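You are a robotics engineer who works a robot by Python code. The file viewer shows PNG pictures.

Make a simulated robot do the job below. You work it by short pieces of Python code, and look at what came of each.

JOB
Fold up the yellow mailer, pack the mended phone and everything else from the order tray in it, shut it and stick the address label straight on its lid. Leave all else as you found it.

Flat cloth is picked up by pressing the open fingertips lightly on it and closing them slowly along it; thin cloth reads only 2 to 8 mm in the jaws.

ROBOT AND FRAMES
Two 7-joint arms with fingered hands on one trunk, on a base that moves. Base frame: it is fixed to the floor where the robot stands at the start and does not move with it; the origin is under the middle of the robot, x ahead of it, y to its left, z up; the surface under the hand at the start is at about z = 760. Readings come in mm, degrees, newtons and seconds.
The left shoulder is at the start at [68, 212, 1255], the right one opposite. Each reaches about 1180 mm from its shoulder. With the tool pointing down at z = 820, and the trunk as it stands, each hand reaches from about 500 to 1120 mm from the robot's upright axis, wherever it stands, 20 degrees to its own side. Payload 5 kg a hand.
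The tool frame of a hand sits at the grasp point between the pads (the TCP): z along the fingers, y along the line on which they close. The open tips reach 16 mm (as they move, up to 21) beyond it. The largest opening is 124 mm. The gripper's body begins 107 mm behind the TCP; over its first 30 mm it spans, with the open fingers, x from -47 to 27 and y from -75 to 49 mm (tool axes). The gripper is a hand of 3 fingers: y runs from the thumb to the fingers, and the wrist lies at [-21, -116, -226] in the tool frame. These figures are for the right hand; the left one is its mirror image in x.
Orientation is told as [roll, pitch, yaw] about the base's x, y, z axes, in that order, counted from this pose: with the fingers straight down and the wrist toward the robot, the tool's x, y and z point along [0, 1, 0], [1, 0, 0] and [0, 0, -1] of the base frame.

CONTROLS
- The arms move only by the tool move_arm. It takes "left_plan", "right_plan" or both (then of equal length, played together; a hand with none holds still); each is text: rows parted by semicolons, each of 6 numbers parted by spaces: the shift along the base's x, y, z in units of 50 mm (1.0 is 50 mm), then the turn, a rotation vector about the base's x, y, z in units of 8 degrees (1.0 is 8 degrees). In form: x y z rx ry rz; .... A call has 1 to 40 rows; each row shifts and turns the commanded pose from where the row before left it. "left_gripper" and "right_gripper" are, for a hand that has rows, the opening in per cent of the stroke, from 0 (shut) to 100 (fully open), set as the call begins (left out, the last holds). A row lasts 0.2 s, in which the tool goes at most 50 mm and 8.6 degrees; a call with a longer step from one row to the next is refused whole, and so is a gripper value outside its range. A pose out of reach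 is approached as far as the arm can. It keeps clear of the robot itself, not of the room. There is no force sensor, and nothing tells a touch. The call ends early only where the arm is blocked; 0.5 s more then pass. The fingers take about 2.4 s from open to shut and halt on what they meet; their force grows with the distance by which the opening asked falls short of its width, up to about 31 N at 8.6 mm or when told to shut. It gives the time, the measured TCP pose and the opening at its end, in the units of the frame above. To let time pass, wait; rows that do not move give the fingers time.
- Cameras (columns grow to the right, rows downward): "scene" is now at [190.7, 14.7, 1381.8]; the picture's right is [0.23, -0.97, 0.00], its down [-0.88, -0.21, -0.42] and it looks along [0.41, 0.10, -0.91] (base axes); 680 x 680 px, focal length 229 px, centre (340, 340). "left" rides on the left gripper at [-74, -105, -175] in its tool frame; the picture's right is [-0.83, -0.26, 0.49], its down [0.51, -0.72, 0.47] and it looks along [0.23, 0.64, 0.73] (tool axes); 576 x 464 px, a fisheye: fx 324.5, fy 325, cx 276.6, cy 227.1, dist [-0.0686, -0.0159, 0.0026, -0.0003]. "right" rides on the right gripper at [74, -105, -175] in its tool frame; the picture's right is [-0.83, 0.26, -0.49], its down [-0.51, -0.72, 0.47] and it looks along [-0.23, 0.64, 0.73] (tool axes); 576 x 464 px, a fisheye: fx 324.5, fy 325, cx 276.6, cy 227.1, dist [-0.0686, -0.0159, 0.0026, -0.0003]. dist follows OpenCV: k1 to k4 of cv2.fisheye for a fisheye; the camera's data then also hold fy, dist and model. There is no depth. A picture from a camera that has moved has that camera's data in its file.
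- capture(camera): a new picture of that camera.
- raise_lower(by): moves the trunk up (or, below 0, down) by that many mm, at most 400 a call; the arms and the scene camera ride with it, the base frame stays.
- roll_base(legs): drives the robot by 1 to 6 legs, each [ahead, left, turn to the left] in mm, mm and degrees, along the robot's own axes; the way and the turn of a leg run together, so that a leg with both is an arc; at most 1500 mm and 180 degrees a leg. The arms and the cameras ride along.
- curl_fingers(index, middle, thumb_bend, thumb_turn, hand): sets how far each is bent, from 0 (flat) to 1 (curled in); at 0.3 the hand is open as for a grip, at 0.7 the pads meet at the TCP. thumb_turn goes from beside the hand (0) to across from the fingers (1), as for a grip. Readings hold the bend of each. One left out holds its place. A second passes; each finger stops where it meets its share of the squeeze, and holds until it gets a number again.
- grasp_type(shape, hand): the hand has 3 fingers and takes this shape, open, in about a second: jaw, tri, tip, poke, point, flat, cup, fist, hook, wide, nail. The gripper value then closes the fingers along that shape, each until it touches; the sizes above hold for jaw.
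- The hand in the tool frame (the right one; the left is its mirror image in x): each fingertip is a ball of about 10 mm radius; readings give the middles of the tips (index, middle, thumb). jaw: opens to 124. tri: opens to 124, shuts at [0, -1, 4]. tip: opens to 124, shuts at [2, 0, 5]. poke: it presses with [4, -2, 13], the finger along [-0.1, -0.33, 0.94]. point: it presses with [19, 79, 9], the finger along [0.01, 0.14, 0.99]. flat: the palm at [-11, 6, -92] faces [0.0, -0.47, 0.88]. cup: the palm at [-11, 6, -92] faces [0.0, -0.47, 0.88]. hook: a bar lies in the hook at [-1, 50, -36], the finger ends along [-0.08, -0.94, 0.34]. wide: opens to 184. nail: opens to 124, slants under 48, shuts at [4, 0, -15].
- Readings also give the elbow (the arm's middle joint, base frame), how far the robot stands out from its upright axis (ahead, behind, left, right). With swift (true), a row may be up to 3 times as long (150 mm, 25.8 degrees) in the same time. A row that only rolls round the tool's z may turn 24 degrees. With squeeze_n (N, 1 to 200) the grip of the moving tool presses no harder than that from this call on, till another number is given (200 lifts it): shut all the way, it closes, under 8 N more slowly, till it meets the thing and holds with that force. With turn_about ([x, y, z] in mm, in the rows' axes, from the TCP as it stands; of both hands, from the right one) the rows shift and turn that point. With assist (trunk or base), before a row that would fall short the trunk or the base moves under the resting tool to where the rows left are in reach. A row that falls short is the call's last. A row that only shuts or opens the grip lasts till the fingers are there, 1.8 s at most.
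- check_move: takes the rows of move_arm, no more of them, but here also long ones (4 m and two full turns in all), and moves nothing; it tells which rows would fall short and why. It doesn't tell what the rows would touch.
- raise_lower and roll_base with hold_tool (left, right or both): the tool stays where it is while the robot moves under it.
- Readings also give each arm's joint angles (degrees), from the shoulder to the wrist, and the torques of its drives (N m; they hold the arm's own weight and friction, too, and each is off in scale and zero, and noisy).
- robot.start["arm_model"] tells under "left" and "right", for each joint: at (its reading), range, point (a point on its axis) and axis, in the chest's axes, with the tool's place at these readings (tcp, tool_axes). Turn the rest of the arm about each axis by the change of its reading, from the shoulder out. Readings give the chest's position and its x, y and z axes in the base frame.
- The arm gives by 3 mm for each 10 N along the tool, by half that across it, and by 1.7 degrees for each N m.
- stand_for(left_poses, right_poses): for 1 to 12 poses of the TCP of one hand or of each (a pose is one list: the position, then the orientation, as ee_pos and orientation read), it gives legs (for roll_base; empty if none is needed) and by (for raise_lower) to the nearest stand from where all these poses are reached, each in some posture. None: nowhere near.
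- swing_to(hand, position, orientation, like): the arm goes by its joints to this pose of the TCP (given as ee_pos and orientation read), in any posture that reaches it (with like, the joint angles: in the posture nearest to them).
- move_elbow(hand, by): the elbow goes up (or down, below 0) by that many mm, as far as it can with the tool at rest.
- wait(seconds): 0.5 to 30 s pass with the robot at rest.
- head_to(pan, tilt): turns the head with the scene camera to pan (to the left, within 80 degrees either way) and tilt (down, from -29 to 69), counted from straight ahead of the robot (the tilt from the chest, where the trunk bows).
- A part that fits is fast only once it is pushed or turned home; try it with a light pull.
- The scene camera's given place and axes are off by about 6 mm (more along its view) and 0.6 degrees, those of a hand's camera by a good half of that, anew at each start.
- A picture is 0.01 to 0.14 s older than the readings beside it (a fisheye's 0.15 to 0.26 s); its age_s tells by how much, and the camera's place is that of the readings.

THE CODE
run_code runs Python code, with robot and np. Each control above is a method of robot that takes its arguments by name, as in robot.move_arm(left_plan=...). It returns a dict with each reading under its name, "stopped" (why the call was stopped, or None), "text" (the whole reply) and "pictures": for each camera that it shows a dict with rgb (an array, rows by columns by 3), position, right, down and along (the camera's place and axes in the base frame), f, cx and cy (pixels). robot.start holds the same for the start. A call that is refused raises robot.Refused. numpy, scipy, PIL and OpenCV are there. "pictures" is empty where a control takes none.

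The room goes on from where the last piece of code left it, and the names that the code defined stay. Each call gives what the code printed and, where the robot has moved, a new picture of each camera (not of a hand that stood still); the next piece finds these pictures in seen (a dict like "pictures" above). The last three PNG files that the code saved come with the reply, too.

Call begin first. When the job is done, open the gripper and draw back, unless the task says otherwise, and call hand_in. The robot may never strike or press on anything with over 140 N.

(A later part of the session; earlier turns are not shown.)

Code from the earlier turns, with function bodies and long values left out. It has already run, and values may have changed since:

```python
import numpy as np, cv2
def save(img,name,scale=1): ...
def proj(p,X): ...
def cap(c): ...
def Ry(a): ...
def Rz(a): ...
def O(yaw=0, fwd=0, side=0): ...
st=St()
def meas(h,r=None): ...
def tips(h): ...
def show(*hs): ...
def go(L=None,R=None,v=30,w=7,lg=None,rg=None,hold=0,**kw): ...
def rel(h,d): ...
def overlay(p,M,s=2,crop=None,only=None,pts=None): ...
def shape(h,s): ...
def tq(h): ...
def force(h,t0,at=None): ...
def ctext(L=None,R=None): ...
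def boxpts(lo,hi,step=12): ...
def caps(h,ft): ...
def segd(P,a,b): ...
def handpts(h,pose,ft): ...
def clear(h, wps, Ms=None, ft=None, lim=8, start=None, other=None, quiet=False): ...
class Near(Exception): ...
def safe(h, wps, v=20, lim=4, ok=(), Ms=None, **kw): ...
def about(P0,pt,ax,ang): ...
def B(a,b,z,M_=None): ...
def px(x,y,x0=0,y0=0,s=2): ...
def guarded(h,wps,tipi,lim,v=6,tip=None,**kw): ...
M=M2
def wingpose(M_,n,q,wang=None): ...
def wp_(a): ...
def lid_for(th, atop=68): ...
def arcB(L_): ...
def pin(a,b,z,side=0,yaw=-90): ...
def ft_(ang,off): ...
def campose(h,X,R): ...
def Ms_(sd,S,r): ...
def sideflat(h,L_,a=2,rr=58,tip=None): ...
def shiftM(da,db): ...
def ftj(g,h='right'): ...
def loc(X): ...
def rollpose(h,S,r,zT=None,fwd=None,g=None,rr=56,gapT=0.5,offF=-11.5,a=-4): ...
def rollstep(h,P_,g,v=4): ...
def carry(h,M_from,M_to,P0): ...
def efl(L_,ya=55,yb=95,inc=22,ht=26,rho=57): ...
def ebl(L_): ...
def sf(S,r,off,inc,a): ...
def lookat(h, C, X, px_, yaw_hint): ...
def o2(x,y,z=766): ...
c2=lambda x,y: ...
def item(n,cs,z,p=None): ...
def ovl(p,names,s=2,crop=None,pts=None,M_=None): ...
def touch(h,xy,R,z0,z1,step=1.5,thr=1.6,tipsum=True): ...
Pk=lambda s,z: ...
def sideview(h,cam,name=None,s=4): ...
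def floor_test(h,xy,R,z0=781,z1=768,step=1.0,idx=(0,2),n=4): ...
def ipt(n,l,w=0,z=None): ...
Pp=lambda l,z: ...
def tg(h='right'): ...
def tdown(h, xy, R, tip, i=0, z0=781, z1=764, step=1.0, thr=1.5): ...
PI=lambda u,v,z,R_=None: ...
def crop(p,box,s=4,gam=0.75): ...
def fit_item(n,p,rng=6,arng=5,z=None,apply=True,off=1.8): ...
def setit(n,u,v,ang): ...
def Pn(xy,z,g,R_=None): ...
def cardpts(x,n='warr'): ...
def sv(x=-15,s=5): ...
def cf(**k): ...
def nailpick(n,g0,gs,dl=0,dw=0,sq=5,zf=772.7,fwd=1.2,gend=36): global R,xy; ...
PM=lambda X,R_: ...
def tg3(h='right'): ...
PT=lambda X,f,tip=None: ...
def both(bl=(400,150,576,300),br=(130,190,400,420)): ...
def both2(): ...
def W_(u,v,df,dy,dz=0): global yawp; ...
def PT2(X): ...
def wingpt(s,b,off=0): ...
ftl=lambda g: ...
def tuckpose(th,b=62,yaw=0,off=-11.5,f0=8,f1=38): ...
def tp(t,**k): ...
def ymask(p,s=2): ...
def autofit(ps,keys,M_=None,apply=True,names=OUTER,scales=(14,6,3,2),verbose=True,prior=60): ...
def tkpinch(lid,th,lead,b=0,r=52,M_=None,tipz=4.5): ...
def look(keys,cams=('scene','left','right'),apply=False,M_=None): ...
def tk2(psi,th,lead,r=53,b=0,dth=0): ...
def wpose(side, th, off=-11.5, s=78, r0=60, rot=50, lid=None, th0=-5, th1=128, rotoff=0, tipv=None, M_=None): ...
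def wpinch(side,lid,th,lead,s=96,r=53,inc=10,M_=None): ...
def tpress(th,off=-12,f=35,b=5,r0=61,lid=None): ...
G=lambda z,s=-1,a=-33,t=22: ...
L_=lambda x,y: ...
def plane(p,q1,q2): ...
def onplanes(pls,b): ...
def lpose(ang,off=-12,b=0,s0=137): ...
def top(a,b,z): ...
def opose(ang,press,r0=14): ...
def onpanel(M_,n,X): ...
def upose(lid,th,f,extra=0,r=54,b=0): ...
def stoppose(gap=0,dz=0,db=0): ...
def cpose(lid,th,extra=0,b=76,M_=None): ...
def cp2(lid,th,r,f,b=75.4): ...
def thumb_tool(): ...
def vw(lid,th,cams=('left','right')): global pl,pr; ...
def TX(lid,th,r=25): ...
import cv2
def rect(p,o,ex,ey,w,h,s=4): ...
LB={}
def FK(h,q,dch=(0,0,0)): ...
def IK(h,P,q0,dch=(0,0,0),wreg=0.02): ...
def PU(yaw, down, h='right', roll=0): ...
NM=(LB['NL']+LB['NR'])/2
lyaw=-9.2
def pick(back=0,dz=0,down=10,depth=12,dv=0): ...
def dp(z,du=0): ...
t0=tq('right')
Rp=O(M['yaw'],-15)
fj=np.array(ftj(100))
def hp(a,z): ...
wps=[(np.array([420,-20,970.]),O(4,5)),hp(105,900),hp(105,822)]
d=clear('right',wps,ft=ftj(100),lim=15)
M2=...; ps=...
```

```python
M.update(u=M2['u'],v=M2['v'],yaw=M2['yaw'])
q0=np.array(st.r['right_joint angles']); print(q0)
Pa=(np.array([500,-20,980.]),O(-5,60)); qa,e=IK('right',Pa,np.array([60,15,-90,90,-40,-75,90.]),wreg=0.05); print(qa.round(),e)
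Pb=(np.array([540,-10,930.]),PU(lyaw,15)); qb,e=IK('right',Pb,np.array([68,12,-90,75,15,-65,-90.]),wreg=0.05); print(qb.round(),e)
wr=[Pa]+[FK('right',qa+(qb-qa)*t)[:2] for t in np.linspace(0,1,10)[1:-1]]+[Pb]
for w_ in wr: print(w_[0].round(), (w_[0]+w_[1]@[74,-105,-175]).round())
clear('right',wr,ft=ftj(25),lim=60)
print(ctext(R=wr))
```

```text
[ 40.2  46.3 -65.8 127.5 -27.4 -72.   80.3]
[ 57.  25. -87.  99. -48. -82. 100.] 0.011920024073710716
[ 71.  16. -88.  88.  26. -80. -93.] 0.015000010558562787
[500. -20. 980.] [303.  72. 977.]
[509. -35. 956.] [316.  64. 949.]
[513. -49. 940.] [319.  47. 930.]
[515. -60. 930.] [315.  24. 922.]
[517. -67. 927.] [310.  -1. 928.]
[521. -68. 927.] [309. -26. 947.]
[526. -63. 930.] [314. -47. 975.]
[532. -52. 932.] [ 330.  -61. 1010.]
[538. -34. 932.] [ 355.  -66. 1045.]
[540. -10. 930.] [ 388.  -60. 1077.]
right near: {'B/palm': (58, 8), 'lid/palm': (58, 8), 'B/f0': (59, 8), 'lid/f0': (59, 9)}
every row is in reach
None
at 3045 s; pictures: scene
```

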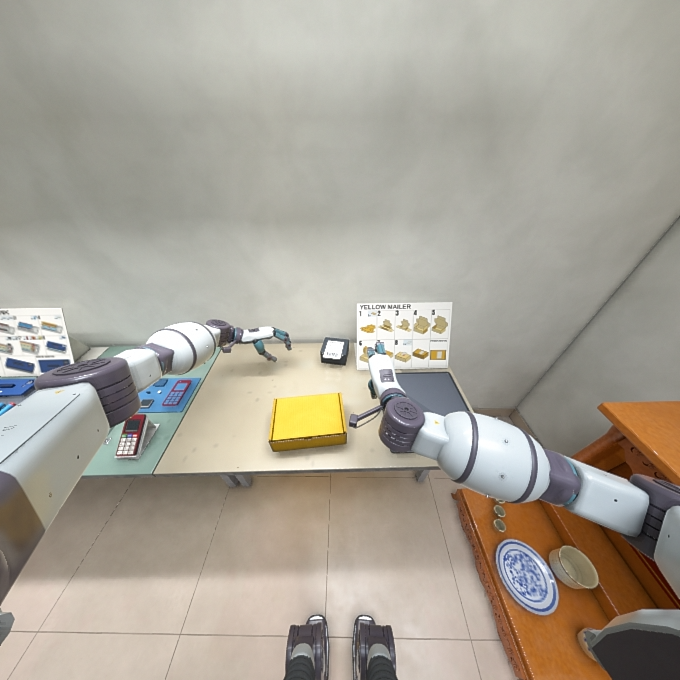

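```python
go(R=wr[:1],v=25,rg=22,squeeze_n=200); show('right')
go(R=wr[1:],v=20,w=6,hold=3); show('right')
pC=cap('right')
```

```text
right pos [499.5 -19.1 982.1] err [-0.5  0.9  2.1] rerr [ 0.1 -0.3  0.1] gap 28.0 tips [[515.8, -12.8, 998.0], [514.1, -35.5, 1001.4], [490.4, -18.1, 959.4]] q [44.1, 22.3, -70.7, 98.7, -56.4, -71.9, 91.5] elb [  53.6 -416.  1015.2]
right pos [540.1 -10.3 930.7] err [ 0.1 -0.3  0.7] rerr [ 0.   0.5 -0.1] gap 27.5 tips [[537.6, -18.5, 907.2], [540.1, 5.0, 905.7], [550.2, -11.1, 953.3]] q [84.0, 14.9, -104.9, 87.6, 37.0, -73.0, -81.5] elb [ 227.1 -357.1 1251.3]
at 3058 s; pictures: scene, right
```

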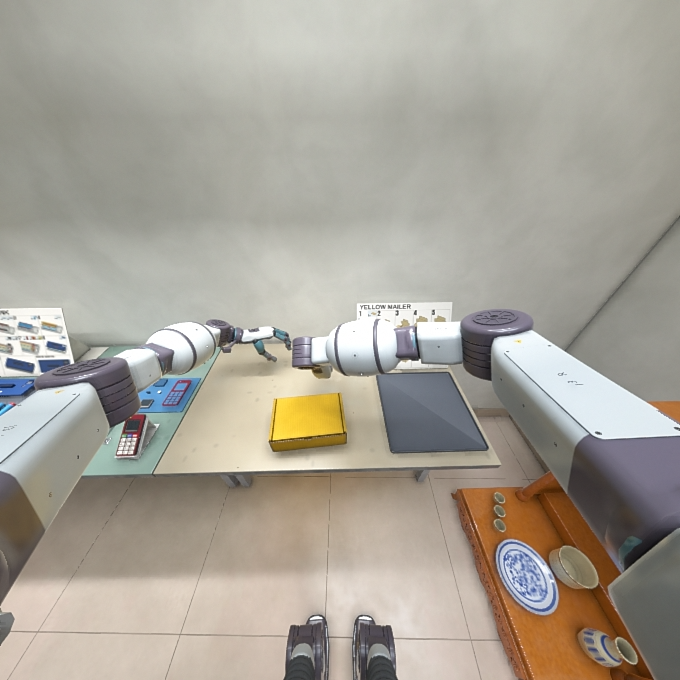

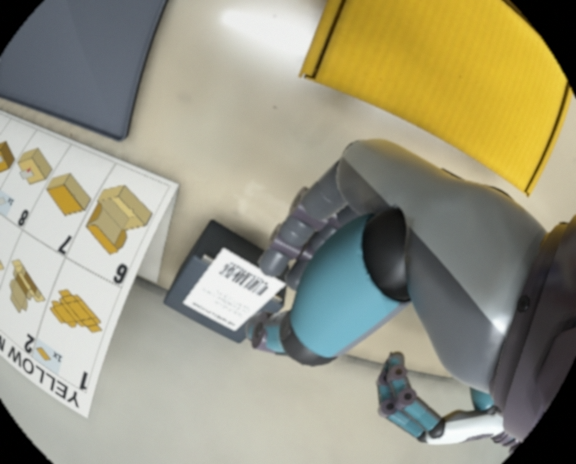

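```python
def ovpts(p,pts,box,s,lines=()):
    im=np.ascontiguousarray(np.array(crop(p,box,s)))
    f=lambda X: tuple(np.round((np.array(proj(p,np.array(X,float)))-[box[0],box[1]]+0.0)*s).astype(int))
    for X in pts: cv2.circle(im,f(X),4,(255,0,0),1)
    for L in lines:
        for a,b in zip(L,L[1:]+L[:1]):
            for t in np.linspace(0,0.9,10): cv2.line(im,f(a+(b-a)*t),f(a+(b-a)*(t+0.1)),(0,200,0),1)
    return im
LQ=[LB[k] for k in ('NL','NR','FR','FL')]
for C,pxx,yh in [((520,290,900),(380,220),-60),((500,270,900),(380,200),-55),((490,260,880),(380,200),-50)]:
    P,ang=lookat('left',np.array(C,float),NM,pxx,yh); print(P[0].round(),ang); clear('left',[P],ft=ftl(45),lim=30); print(ctext(L=[P]))
wr=[pick(45,40,12),pick(30,0,12)]
clear('right',wr,ft=ftj(22),lim=25)
go(R=wr,v=15,hold=3); show('right')
pC=cap('right')
save(ovpts(pC,list(tips('right')),(140,200,340,400),5,[LQ]),'r.png',1)
```

```text
[656. 130. 845.] [-64.3  45.   -6.6]
left near: {}
left hand would fall short: row 2 (row 2: the arm is stretched; short by 48.0 mm and 10.0 degrees; the last pose is in reach with the trunk moved by -150.0 mm; with assist the robot looks for a place from which the rows are in reach)
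None
[651. 129. 834.] [-58.8  41.5  -5.6]
left near: {}
left hand would fall short: row 1 (row 1: the arm is stretched; short by 20.0 mm and 4.0 degrees; the last pose is in reach with the trunk moved by -100.0 mm; with assist the robot looks for a place from which the rows are in reach)
None
[649. 123. 824.] [-55.   44.8  -7.3]
left near: {'table/tip2': (24, 0)}
left hand would fall short: row 2 (row 2: the arm is stretched; short by 19.0 mm and 4.0 degrees; the last pose is in reach with the trunk moved by -100.0 mm; with assist the robot looks for a place from which the rows are in reach)
None
right near: {'disp/tip1': (11, 1), 'disp/tip0': (14, 1), 'disp/tip2': (7, 1), 'table/f1': (17, 1), 'disp/th': (25, 1)}
right pos [587.2 -12.  837.1] err [-0.7  1.8  1.1] rerr [ 0.1  0.8 -0.2] gap 27.5 tips [[585.8, -20.4, 813.5], [588.4, 3.1, 812.0], [596.2, -12.7, 860.2]] q [77.8, 9.5, -107.9, 71.1, 31.2, -62.6, -81.8] elb [ 217.5 -311.4 1198.3]
at 3060 s; pictures: scene, right, r.png
```

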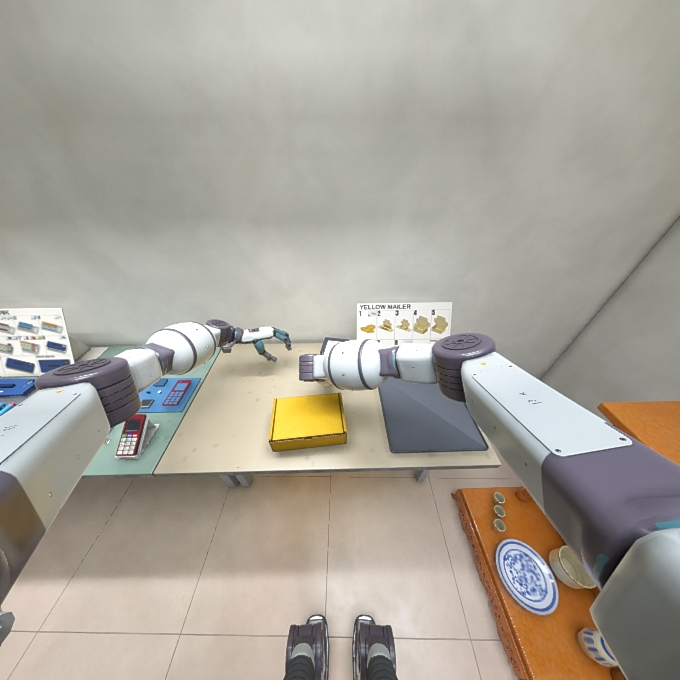

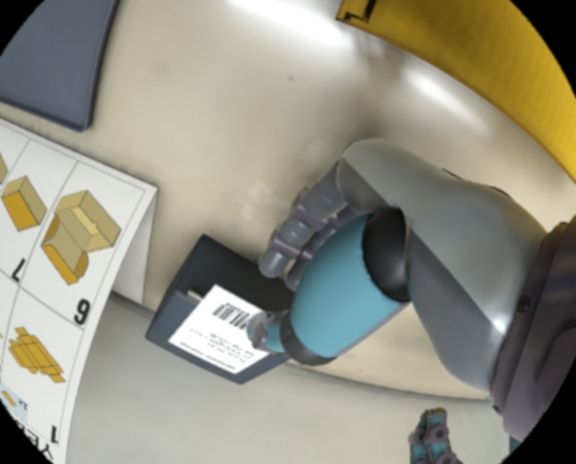

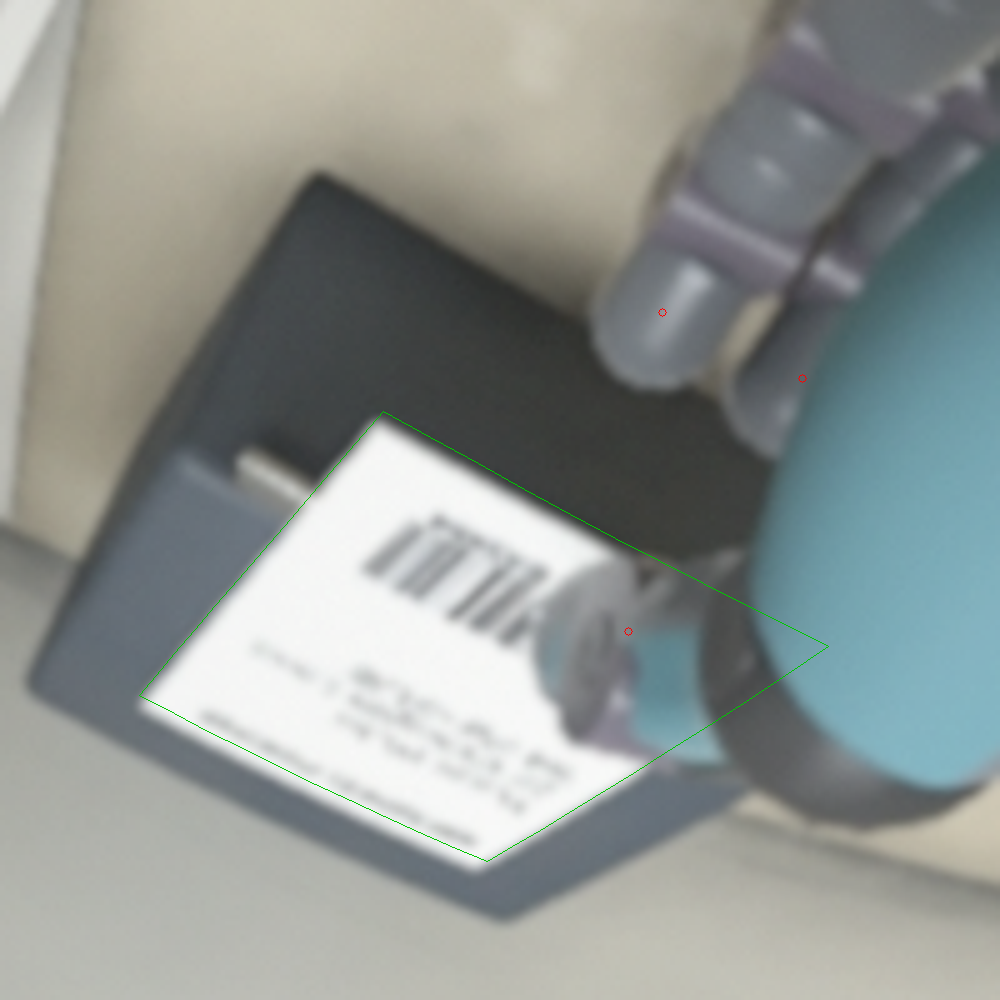

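```python
Pl=(np.array([610,150,835.]),O(-48,40,-7))
print(ctext(L=[Pl])); clear('left',[Pl],ft=ftl(45),lim=30)
go(L=[Pl],v=15,hold=2); show('left')
go(R=[pick(10,-0.7,12,dv=-1)],v=6,hold=3); show('right')
pl=cap('left'); pC=cap('right')
c=proj(pl,NM); x0,y0=int(c[0])-80,int(c[1])-60
save(ovpts(pl,list(tips('right')),(x0,y0,x0+160,y0+130),7,[LQ]),'l.png',1)
```

```text
every row is in reach
None
left near: {}
left pos [611.6 149.5 830.2] err [ 1.6 -0.5 -4.8] rerr [ 0.3 -0.  -0.1] gap 54.7 tips [[626.4, 120.5, 850.5], [644.7, 135.5, 848.0], [593.2, 168.8, 803.3]] q [58.3, 35.1, -70.5, 48.4, -12.5, 40.6, 72.6] elb [ 101.1  406.  1120.8]
right pos [606.9 -17.  836.2] err [-0.5  0.9  0.9] rerr [ 0.1  0.8 -0.2] gap 27.5 tips [[605.5, -25.4, 812.6], [608.1, -1.9, 811.1], [616.0, -17.7, 859.3]] q [77.7, 8.8, -107.4, 67.6, 32.2, -60.5, -83.9] elb [ 216.2 -304.7 1197.4]
at 3063 s; pictures: scene, right, left, l.png
```

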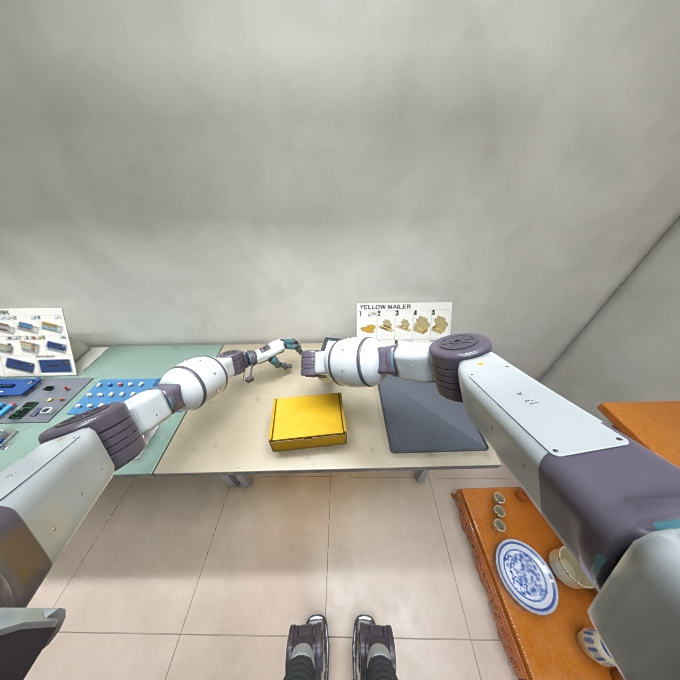

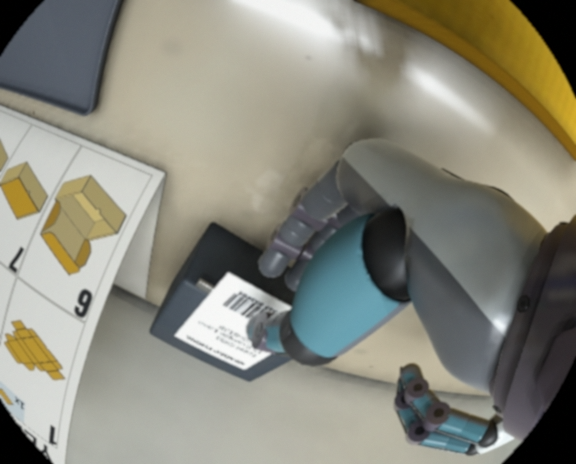

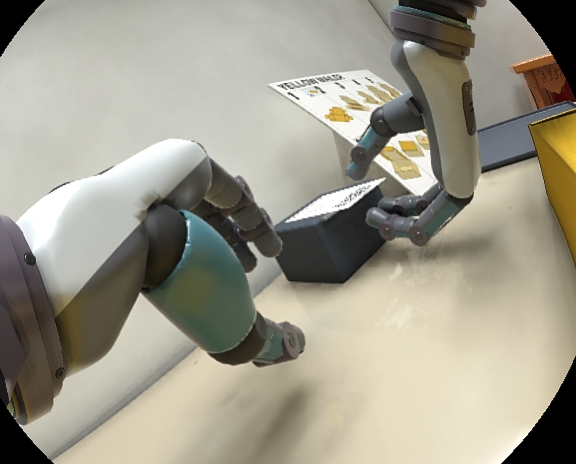

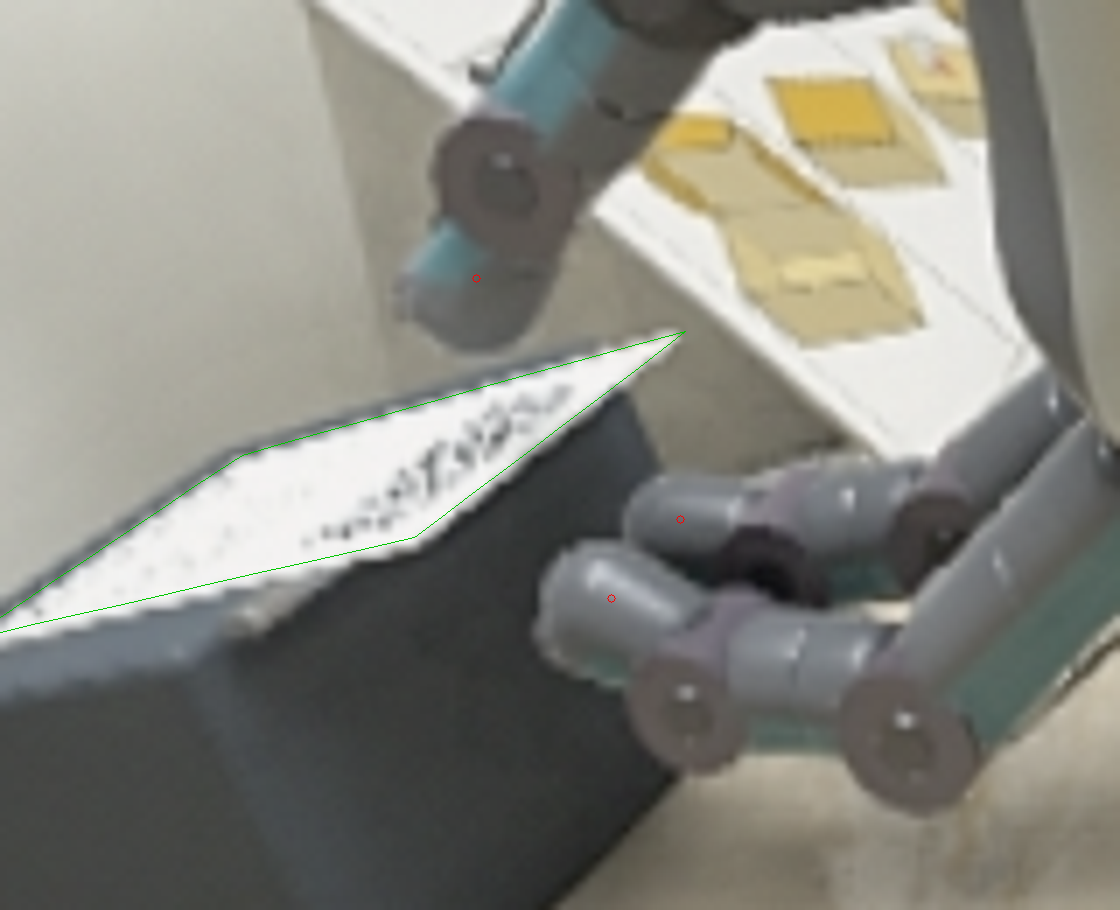

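```python
go(R=[pick(0,-1.5,10,depth=13.5,dv=-1)],v=4,hold=2); show('right')
go(R=[st.cmd['right']],rg=8,hold=4); show('right')
pl0=cap('left')
go(R=[st.cmd['right']],rg=0,hold=6); show('right')
pl=cap('left'); pC=cap('right')
save(ovpts(pl0,[],(x0-20,y0,x0+140,y0+130),6,[LQ]),'l0.png',1)
save(ovpts(pl,list(tips('right')),(x0-20,y0,x0+140,y0+130),6,[LQ]),'l.png',1)
save(ovpts(pC,list(tips('right')),(140,200,340,400),5,[LQ]),'r.png',1)
```

```text
right pos [618.7 -19.  835.4] err [-0.   0.8  1.1] rerr [-0.1  0.6 -0.3] gap 27.5 tips [[618.2, -27.6, 811.9], [620.9, -4.1, 810.3], [626.9, -19.4, 858.8]] q [77.2, 8.0, -107.8, 65.5, 29.8, -59.6, -82.9] elb [ 218.6 -298.3 1195.8]
right pos [618.8 -19.  835.4] err [0.  0.8 1.1] rerr [-0.1  0.4 -0.2] gap 11.2 tips [[619.6, -27.3, 819.4], [623.9, -4.0, 820.7], [625.1, -20.6, 849.9]] q [77.3, 8.0, -107.8, 65.5, 29.8, -59.5, -83.0] elb [ 218.6 -298.3 1195.8]
right pos [619.4 -18.9 835.5] err [0.6 0.9 1.2] rerr [-0.1  0.5  0. ] gap 0.0 tips [[620.3, -28.2, 829.2], [624.5, -4.8, 827.5], [623.8, -20.9, 843.2]] q [77.3, 8.0, -107.8, 65.4, 29.7, -59.4, -83.0] elb [ 218.6 -298.3 1195.8]
at 3068 s; pictures: scene, right, l0.png, l.png, r.png
```

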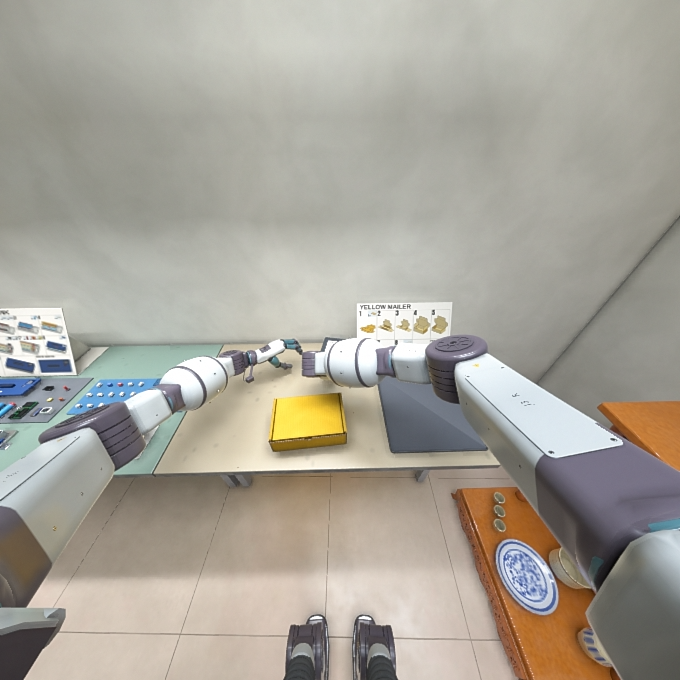

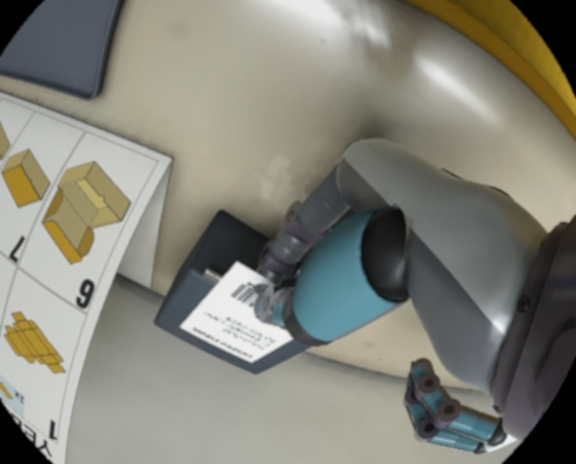

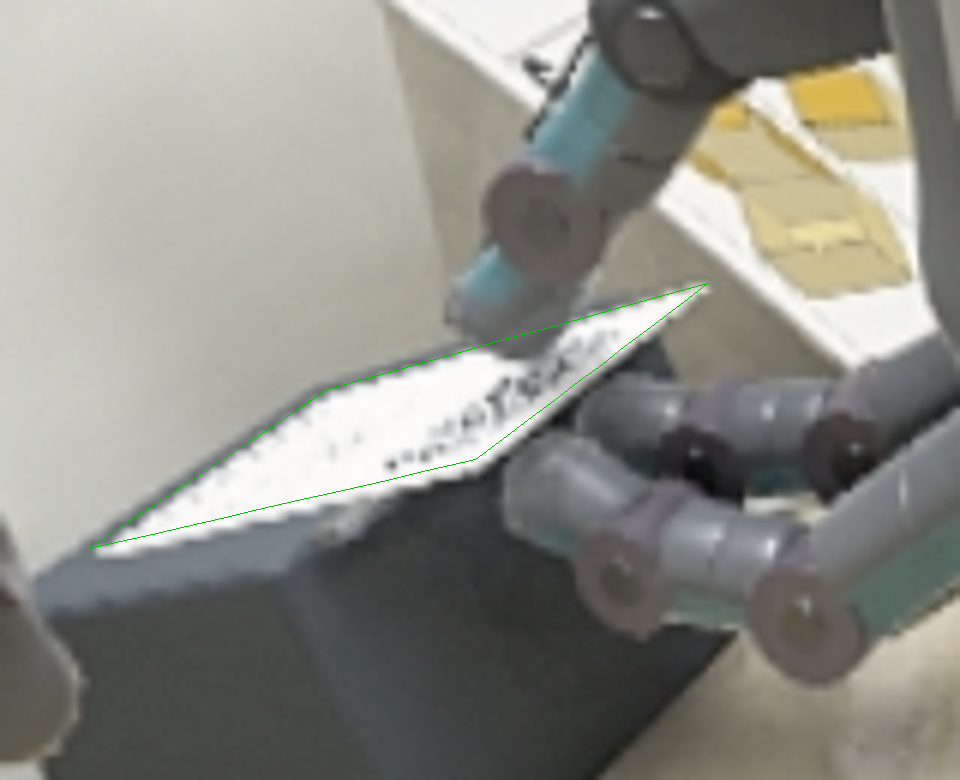

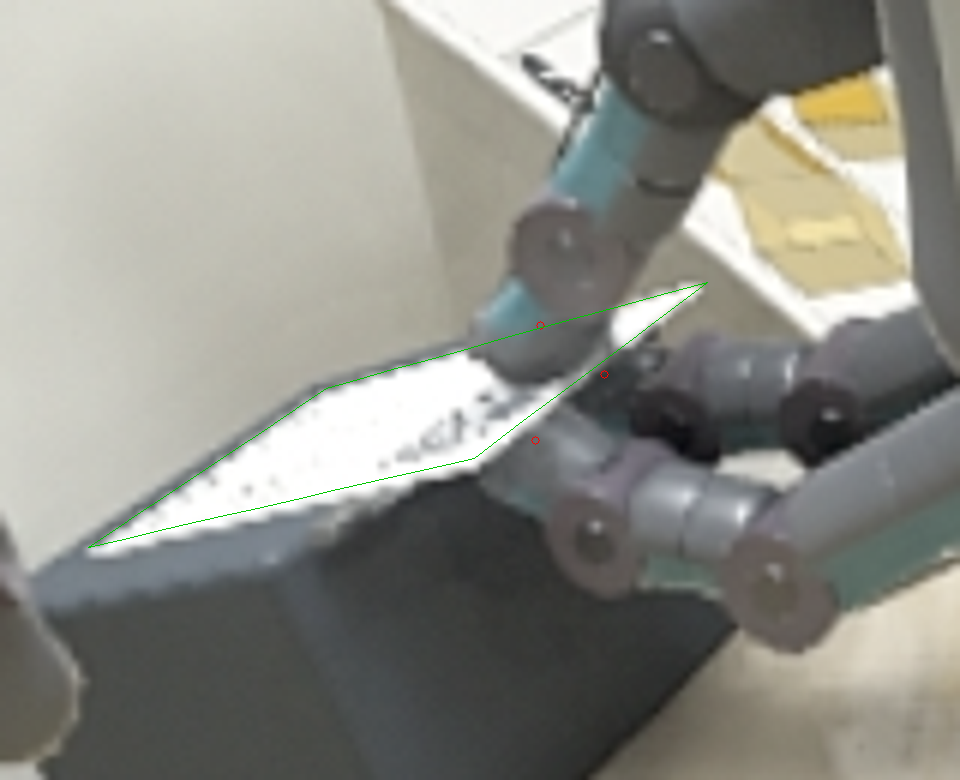

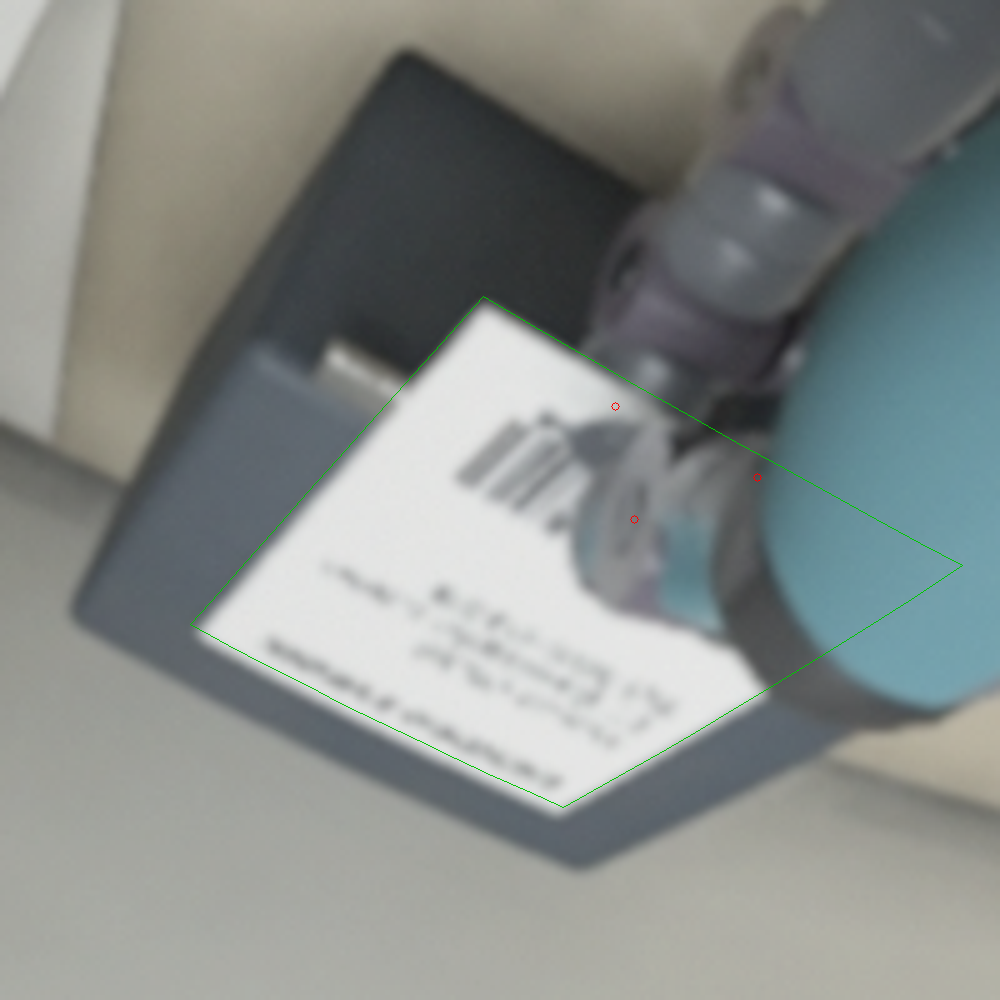

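```python
Pg=meas('right'); t0=tq('right')
def LQnow(h='right'):
    P=meas(h); return [P[0]+P[1]@(Pg[1].T@(X-Pg[0])) for X in LQ]
go(R=[rel('right',Rz(lyaw)@[-4,0,6])],v=2,hold=3); show('right'); print(np.round(force('right',t0),1))
pl=cap('left'); pC=cap('right')
save(ovpts(pl,[],(x0-30,y0,x0+130,y0+130),6,[LQnow()]),'l.png',1)
save(ovpts(pC,[],(140,200,340,400),5,[LQnow()]),'r.png',1)
```

```text
right pos [614.3 -18.5 840.9] err [-0.5  0.6  0.6] rerr [-0.2  0.4 -0.4] gap 0.0 tips [[615.2, -27.8, 834.6], [619.6, -4.5, 832.9], [618.7, -20.5, 848.6]] q [77.7, 8.6, -107.7, 67.0, 29.8, -60.4, -82.7] elb [ 218.1 -305.2 1199.8]
[-1.1 -1.3 -2.6]
at 3070 s; pictures: scene, right, l.png, r.png
```

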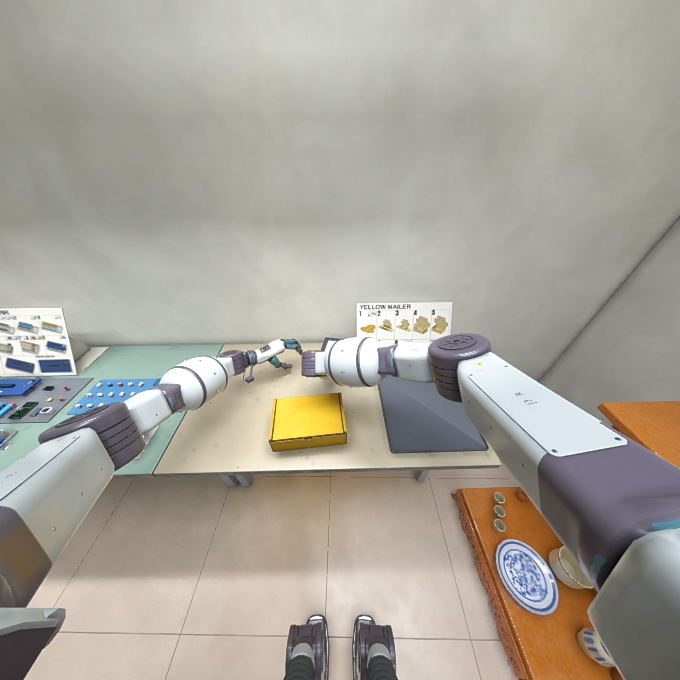

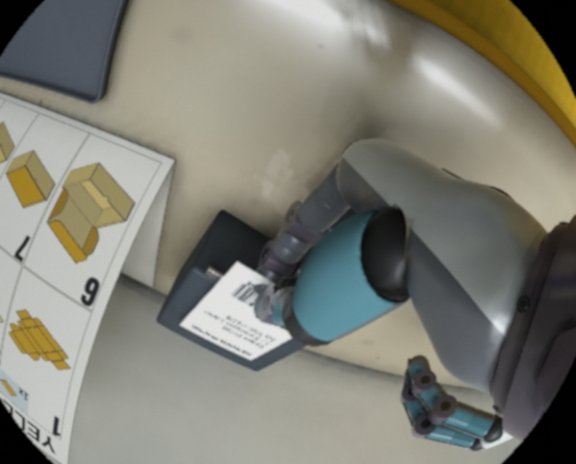

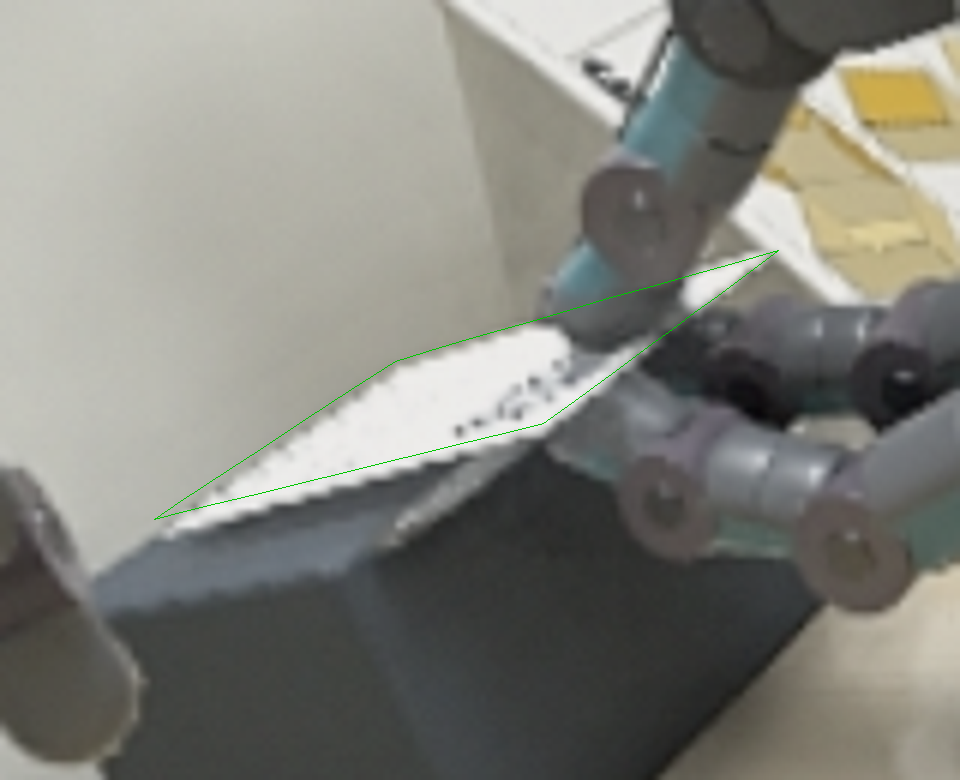

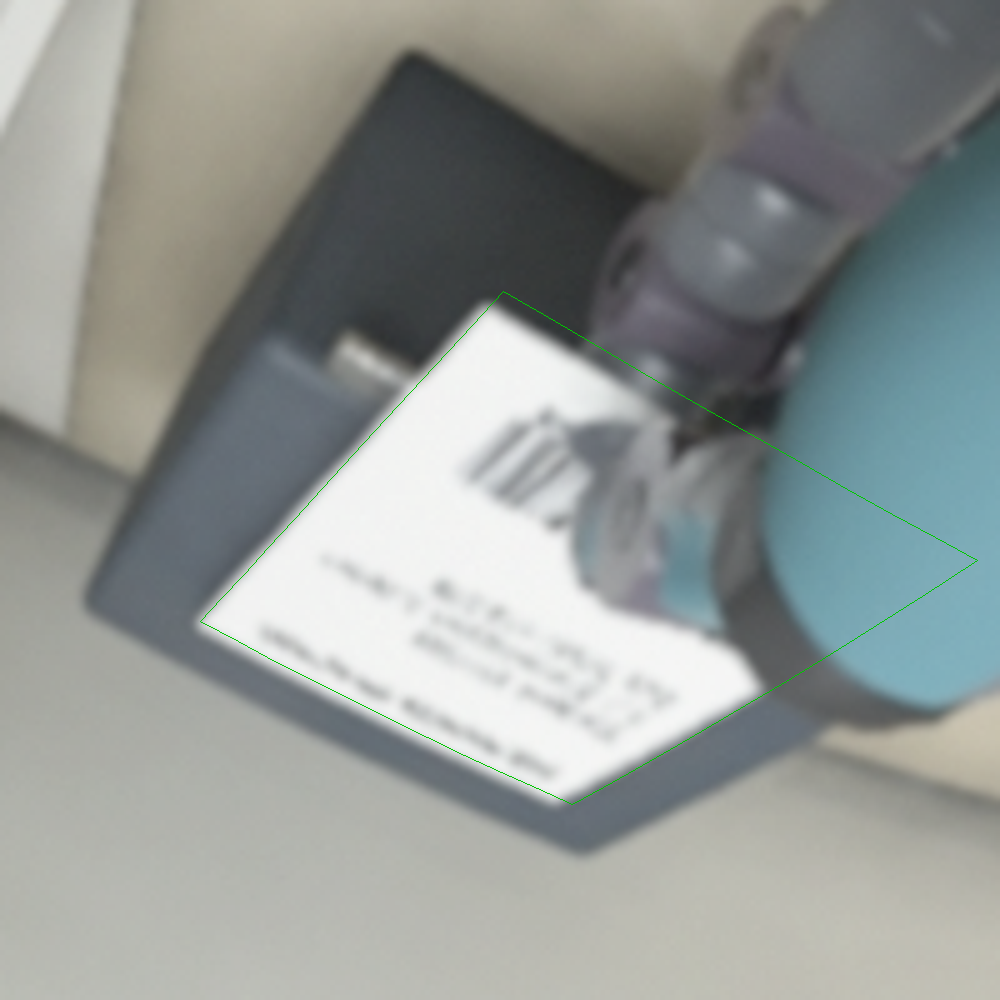

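```python
go(R=[rel('right',Rz(lyaw)@[-6,0,15]),rel('right',Rz(lyaw)@[-30,0,45])],v=6,hold=3); show('right')
pl=cap('left'); pC=cap('right')
save(ovpts(pl,[],(270,90,480,290),5,[LQnow()]),'l.png',1)
save(ovpts(pC,[],(140,200,340,400),5,[LQnow()]),'r.png',1)
```

```text
right pos [584.6 -14.3 886. ] err [-0.6  0.1  0.7] rerr [-0.1  0.6 -0.2] gap 0.0 tips [[586.1, -24.3, 878.5], [589.7, -0.3, 878.0], [587.9, -15.9, 893.5]] q [80.3, 11.7, -106.6, 77.1, 30.1, -66.9, -81.0] elb [ 225.5 -329.8 1222.7]
at 3072 s; pictures: scene, right, l.png, r.png
```

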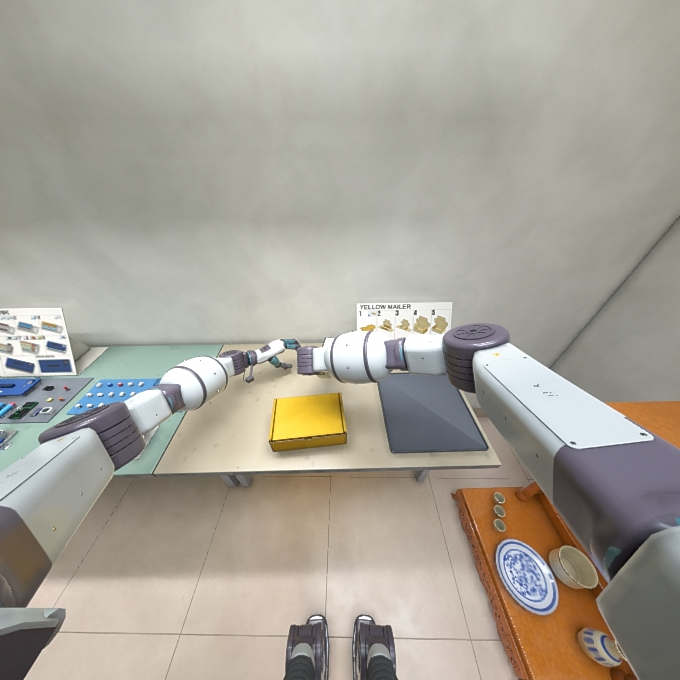

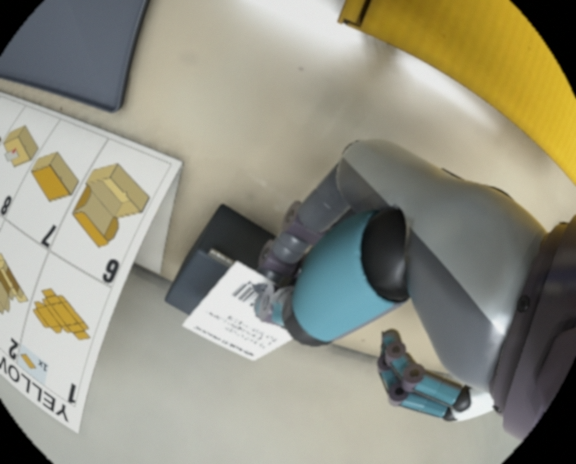

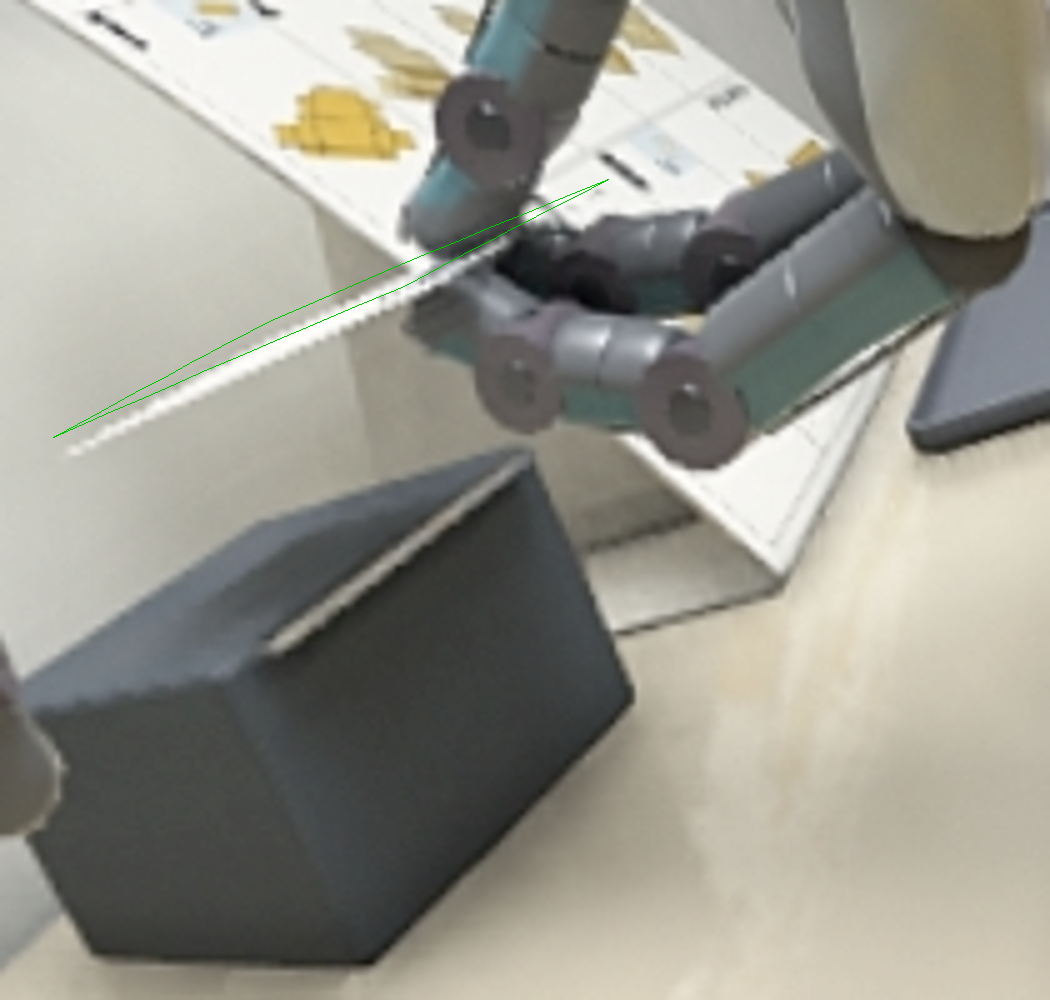

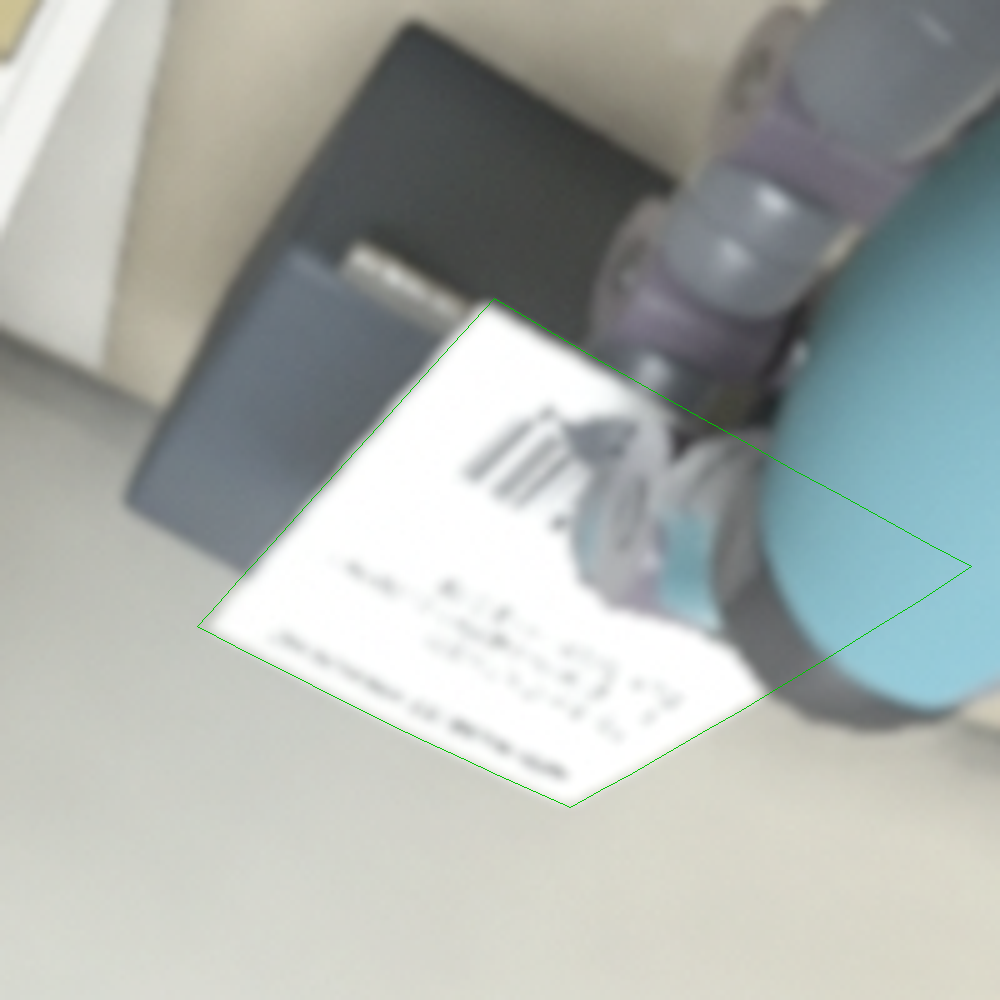

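```python
LW,LL=76.2,114.3
Lc=np.mean(LQ,0)+[0.5,0,-0.5]; RL0=Rz(-9.1)
Lf=Pg[1].T@(Lc+RL0@[LL/2,0,0]-Pg[0]); RLt=Pg[1].T@RL0     # far-edge middle and label axes in the tool frame
def labq(P):
    F=P[0]+P[1]@Lf; Rl=P[1]@RLt
    return [F+Rl@np.array(q) for q in [(-LL,LW/2,0),(-LL,-LW/2,0),(0,-LW/2,0),(0,LW/2,0)]]
def lay(z,th=18,a=58.5,b=-20,dyaw=0):
    Rl=Rz(M['yaw']+dyaw)@Ry(th); R_=Rl@RLt.T
    return (B(a,b,z)-R_@Lf,R_)
P=lay(842); print(P[0].round(1),P[1].round(2),[loc(x).round(1) for x in labq(P)])
clear('right',[P],ft=ftj(0),lim=12,start=P)
wr=[(np.array([520,0,925.]),st.cmd['right'][1]),lay(900),lay(875)]
print(ctext(R=wr+[lay(842)])); clear('right',wr,ft=ftj(0),lim=25)
pkL=np.array([-4,-2,13.])
def pin(a,b,z,yaw=-75,f=20):
    R_=O(yaw,f); return (B(a,b,z)-R_@pkL,R_)
wl=[(np.array([600,220,920.]),O(-55,30,-5)),pin(60,190,940),pin(50,110,920)]
print(ctext(L=wl+[pin(48,-20,845)]))
for w_ in wl+[pin(48,-20,845)]: print(w_[0].round(),(w_[0]+w_[1]@[-74,-105,-175]).round(),(w_[0]+w_[1]@[21,-116,-226]).round())
print((P[0]+P[1]@[-21,-116,-226]).round())
```

```text
[290.6  30.  875.1] [[ 0.1 -0.5  0.9]
 [-1.  -0.1  0.1]
 [ 0.  -0.9 -0.5]] [array([-50.2,  18.1, 115.3]), array([-50.2, -58.1, 115.3]), array([ 58.5, -58.1,  80. ]), array([58.5, 18.1, 80. ])]
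right near: {'F/f1': (2, 0), 'lid/f1': (9, 0), 'tuck/f1': (9, 0)}
every row is in reach
None
right near: {}
every row is in reach
None
[600. 220. 920.] [ 448.  335. 1024.] [ 512.  417. 1055.]
[371. 257. 953.] [ 259.  391. 1081.] [ 343.  442. 1126.]
[370. 176. 933.] [ 257.  310. 1061.] [ 342.  361. 1106.]
[382.  47. 858.] [270. 181. 986.] [ 354.  232. 1031.]
[ 146.   36. 1085.]
at 3072 s; pictures: scene
```

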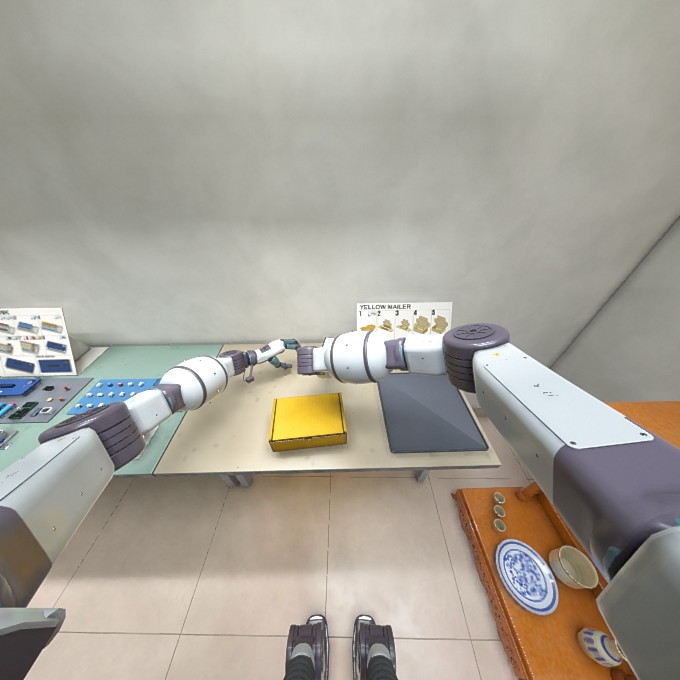

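```python
go(L=wl[:1],v=20); shape('left','poke')
print(np.round([meas('left')[1].T@(t-meas('left')[0]) for t in tips('left')],1))
wr=[(np.array([520,0,925.]),st.cmd['right'][1]),lay(900,20),lay(870,20)]
go(R=wr,v=15,w=3,hold=2); show('right')
go(L=wl[1:],v=20,hold=3); show('left')
ps=[cap(c) for c in ('scene','left','right')]
save(ovpts(ps[1],[],(200,100,576,464),3,[labq(meas('right'))]),'l.png',1)
save(ovpts(ps[2],[],(60,120,400,464),3,[labq(meas('right'))]),'r.png',1)
```

```text
[[ -3.1  14.    7.3]
 [ 12.8  -3.2 -54. ]
 [-51.9  44.1 -37. ]]
right pos [290.6  31.9 907.3] err [-1.2  1.8  0.8] rerr [-0.1  0.2 -0.1] gap 0.0 tips [[291.2, 21.2, 901.9], [289.3, 44.8, 899.7], [295.4, 32.0, 911.2]] q [81.8, 18.5, -107.6, 116.3, 43.1, -81.1, -79.2] elb [ 220.9 -388.  1231.4]
left pos [372.1 175.6 927.6] err [ 2.2 -0.4 -5.3] rerr [ 0.2 -0.   0. ] gap 0.0 tips [[374.2, 159.0, 926.1], [378.6, 201.0, 980.2], [330.6, 134.1, 977.9]] q [75.8, 64.0, -94.3, 97.2, -39.5, 35.4, 97.1] elb [   3.2  570.3 1279.2]
at 3086 s; pictures: scene, right, left, l.png, r.png
```

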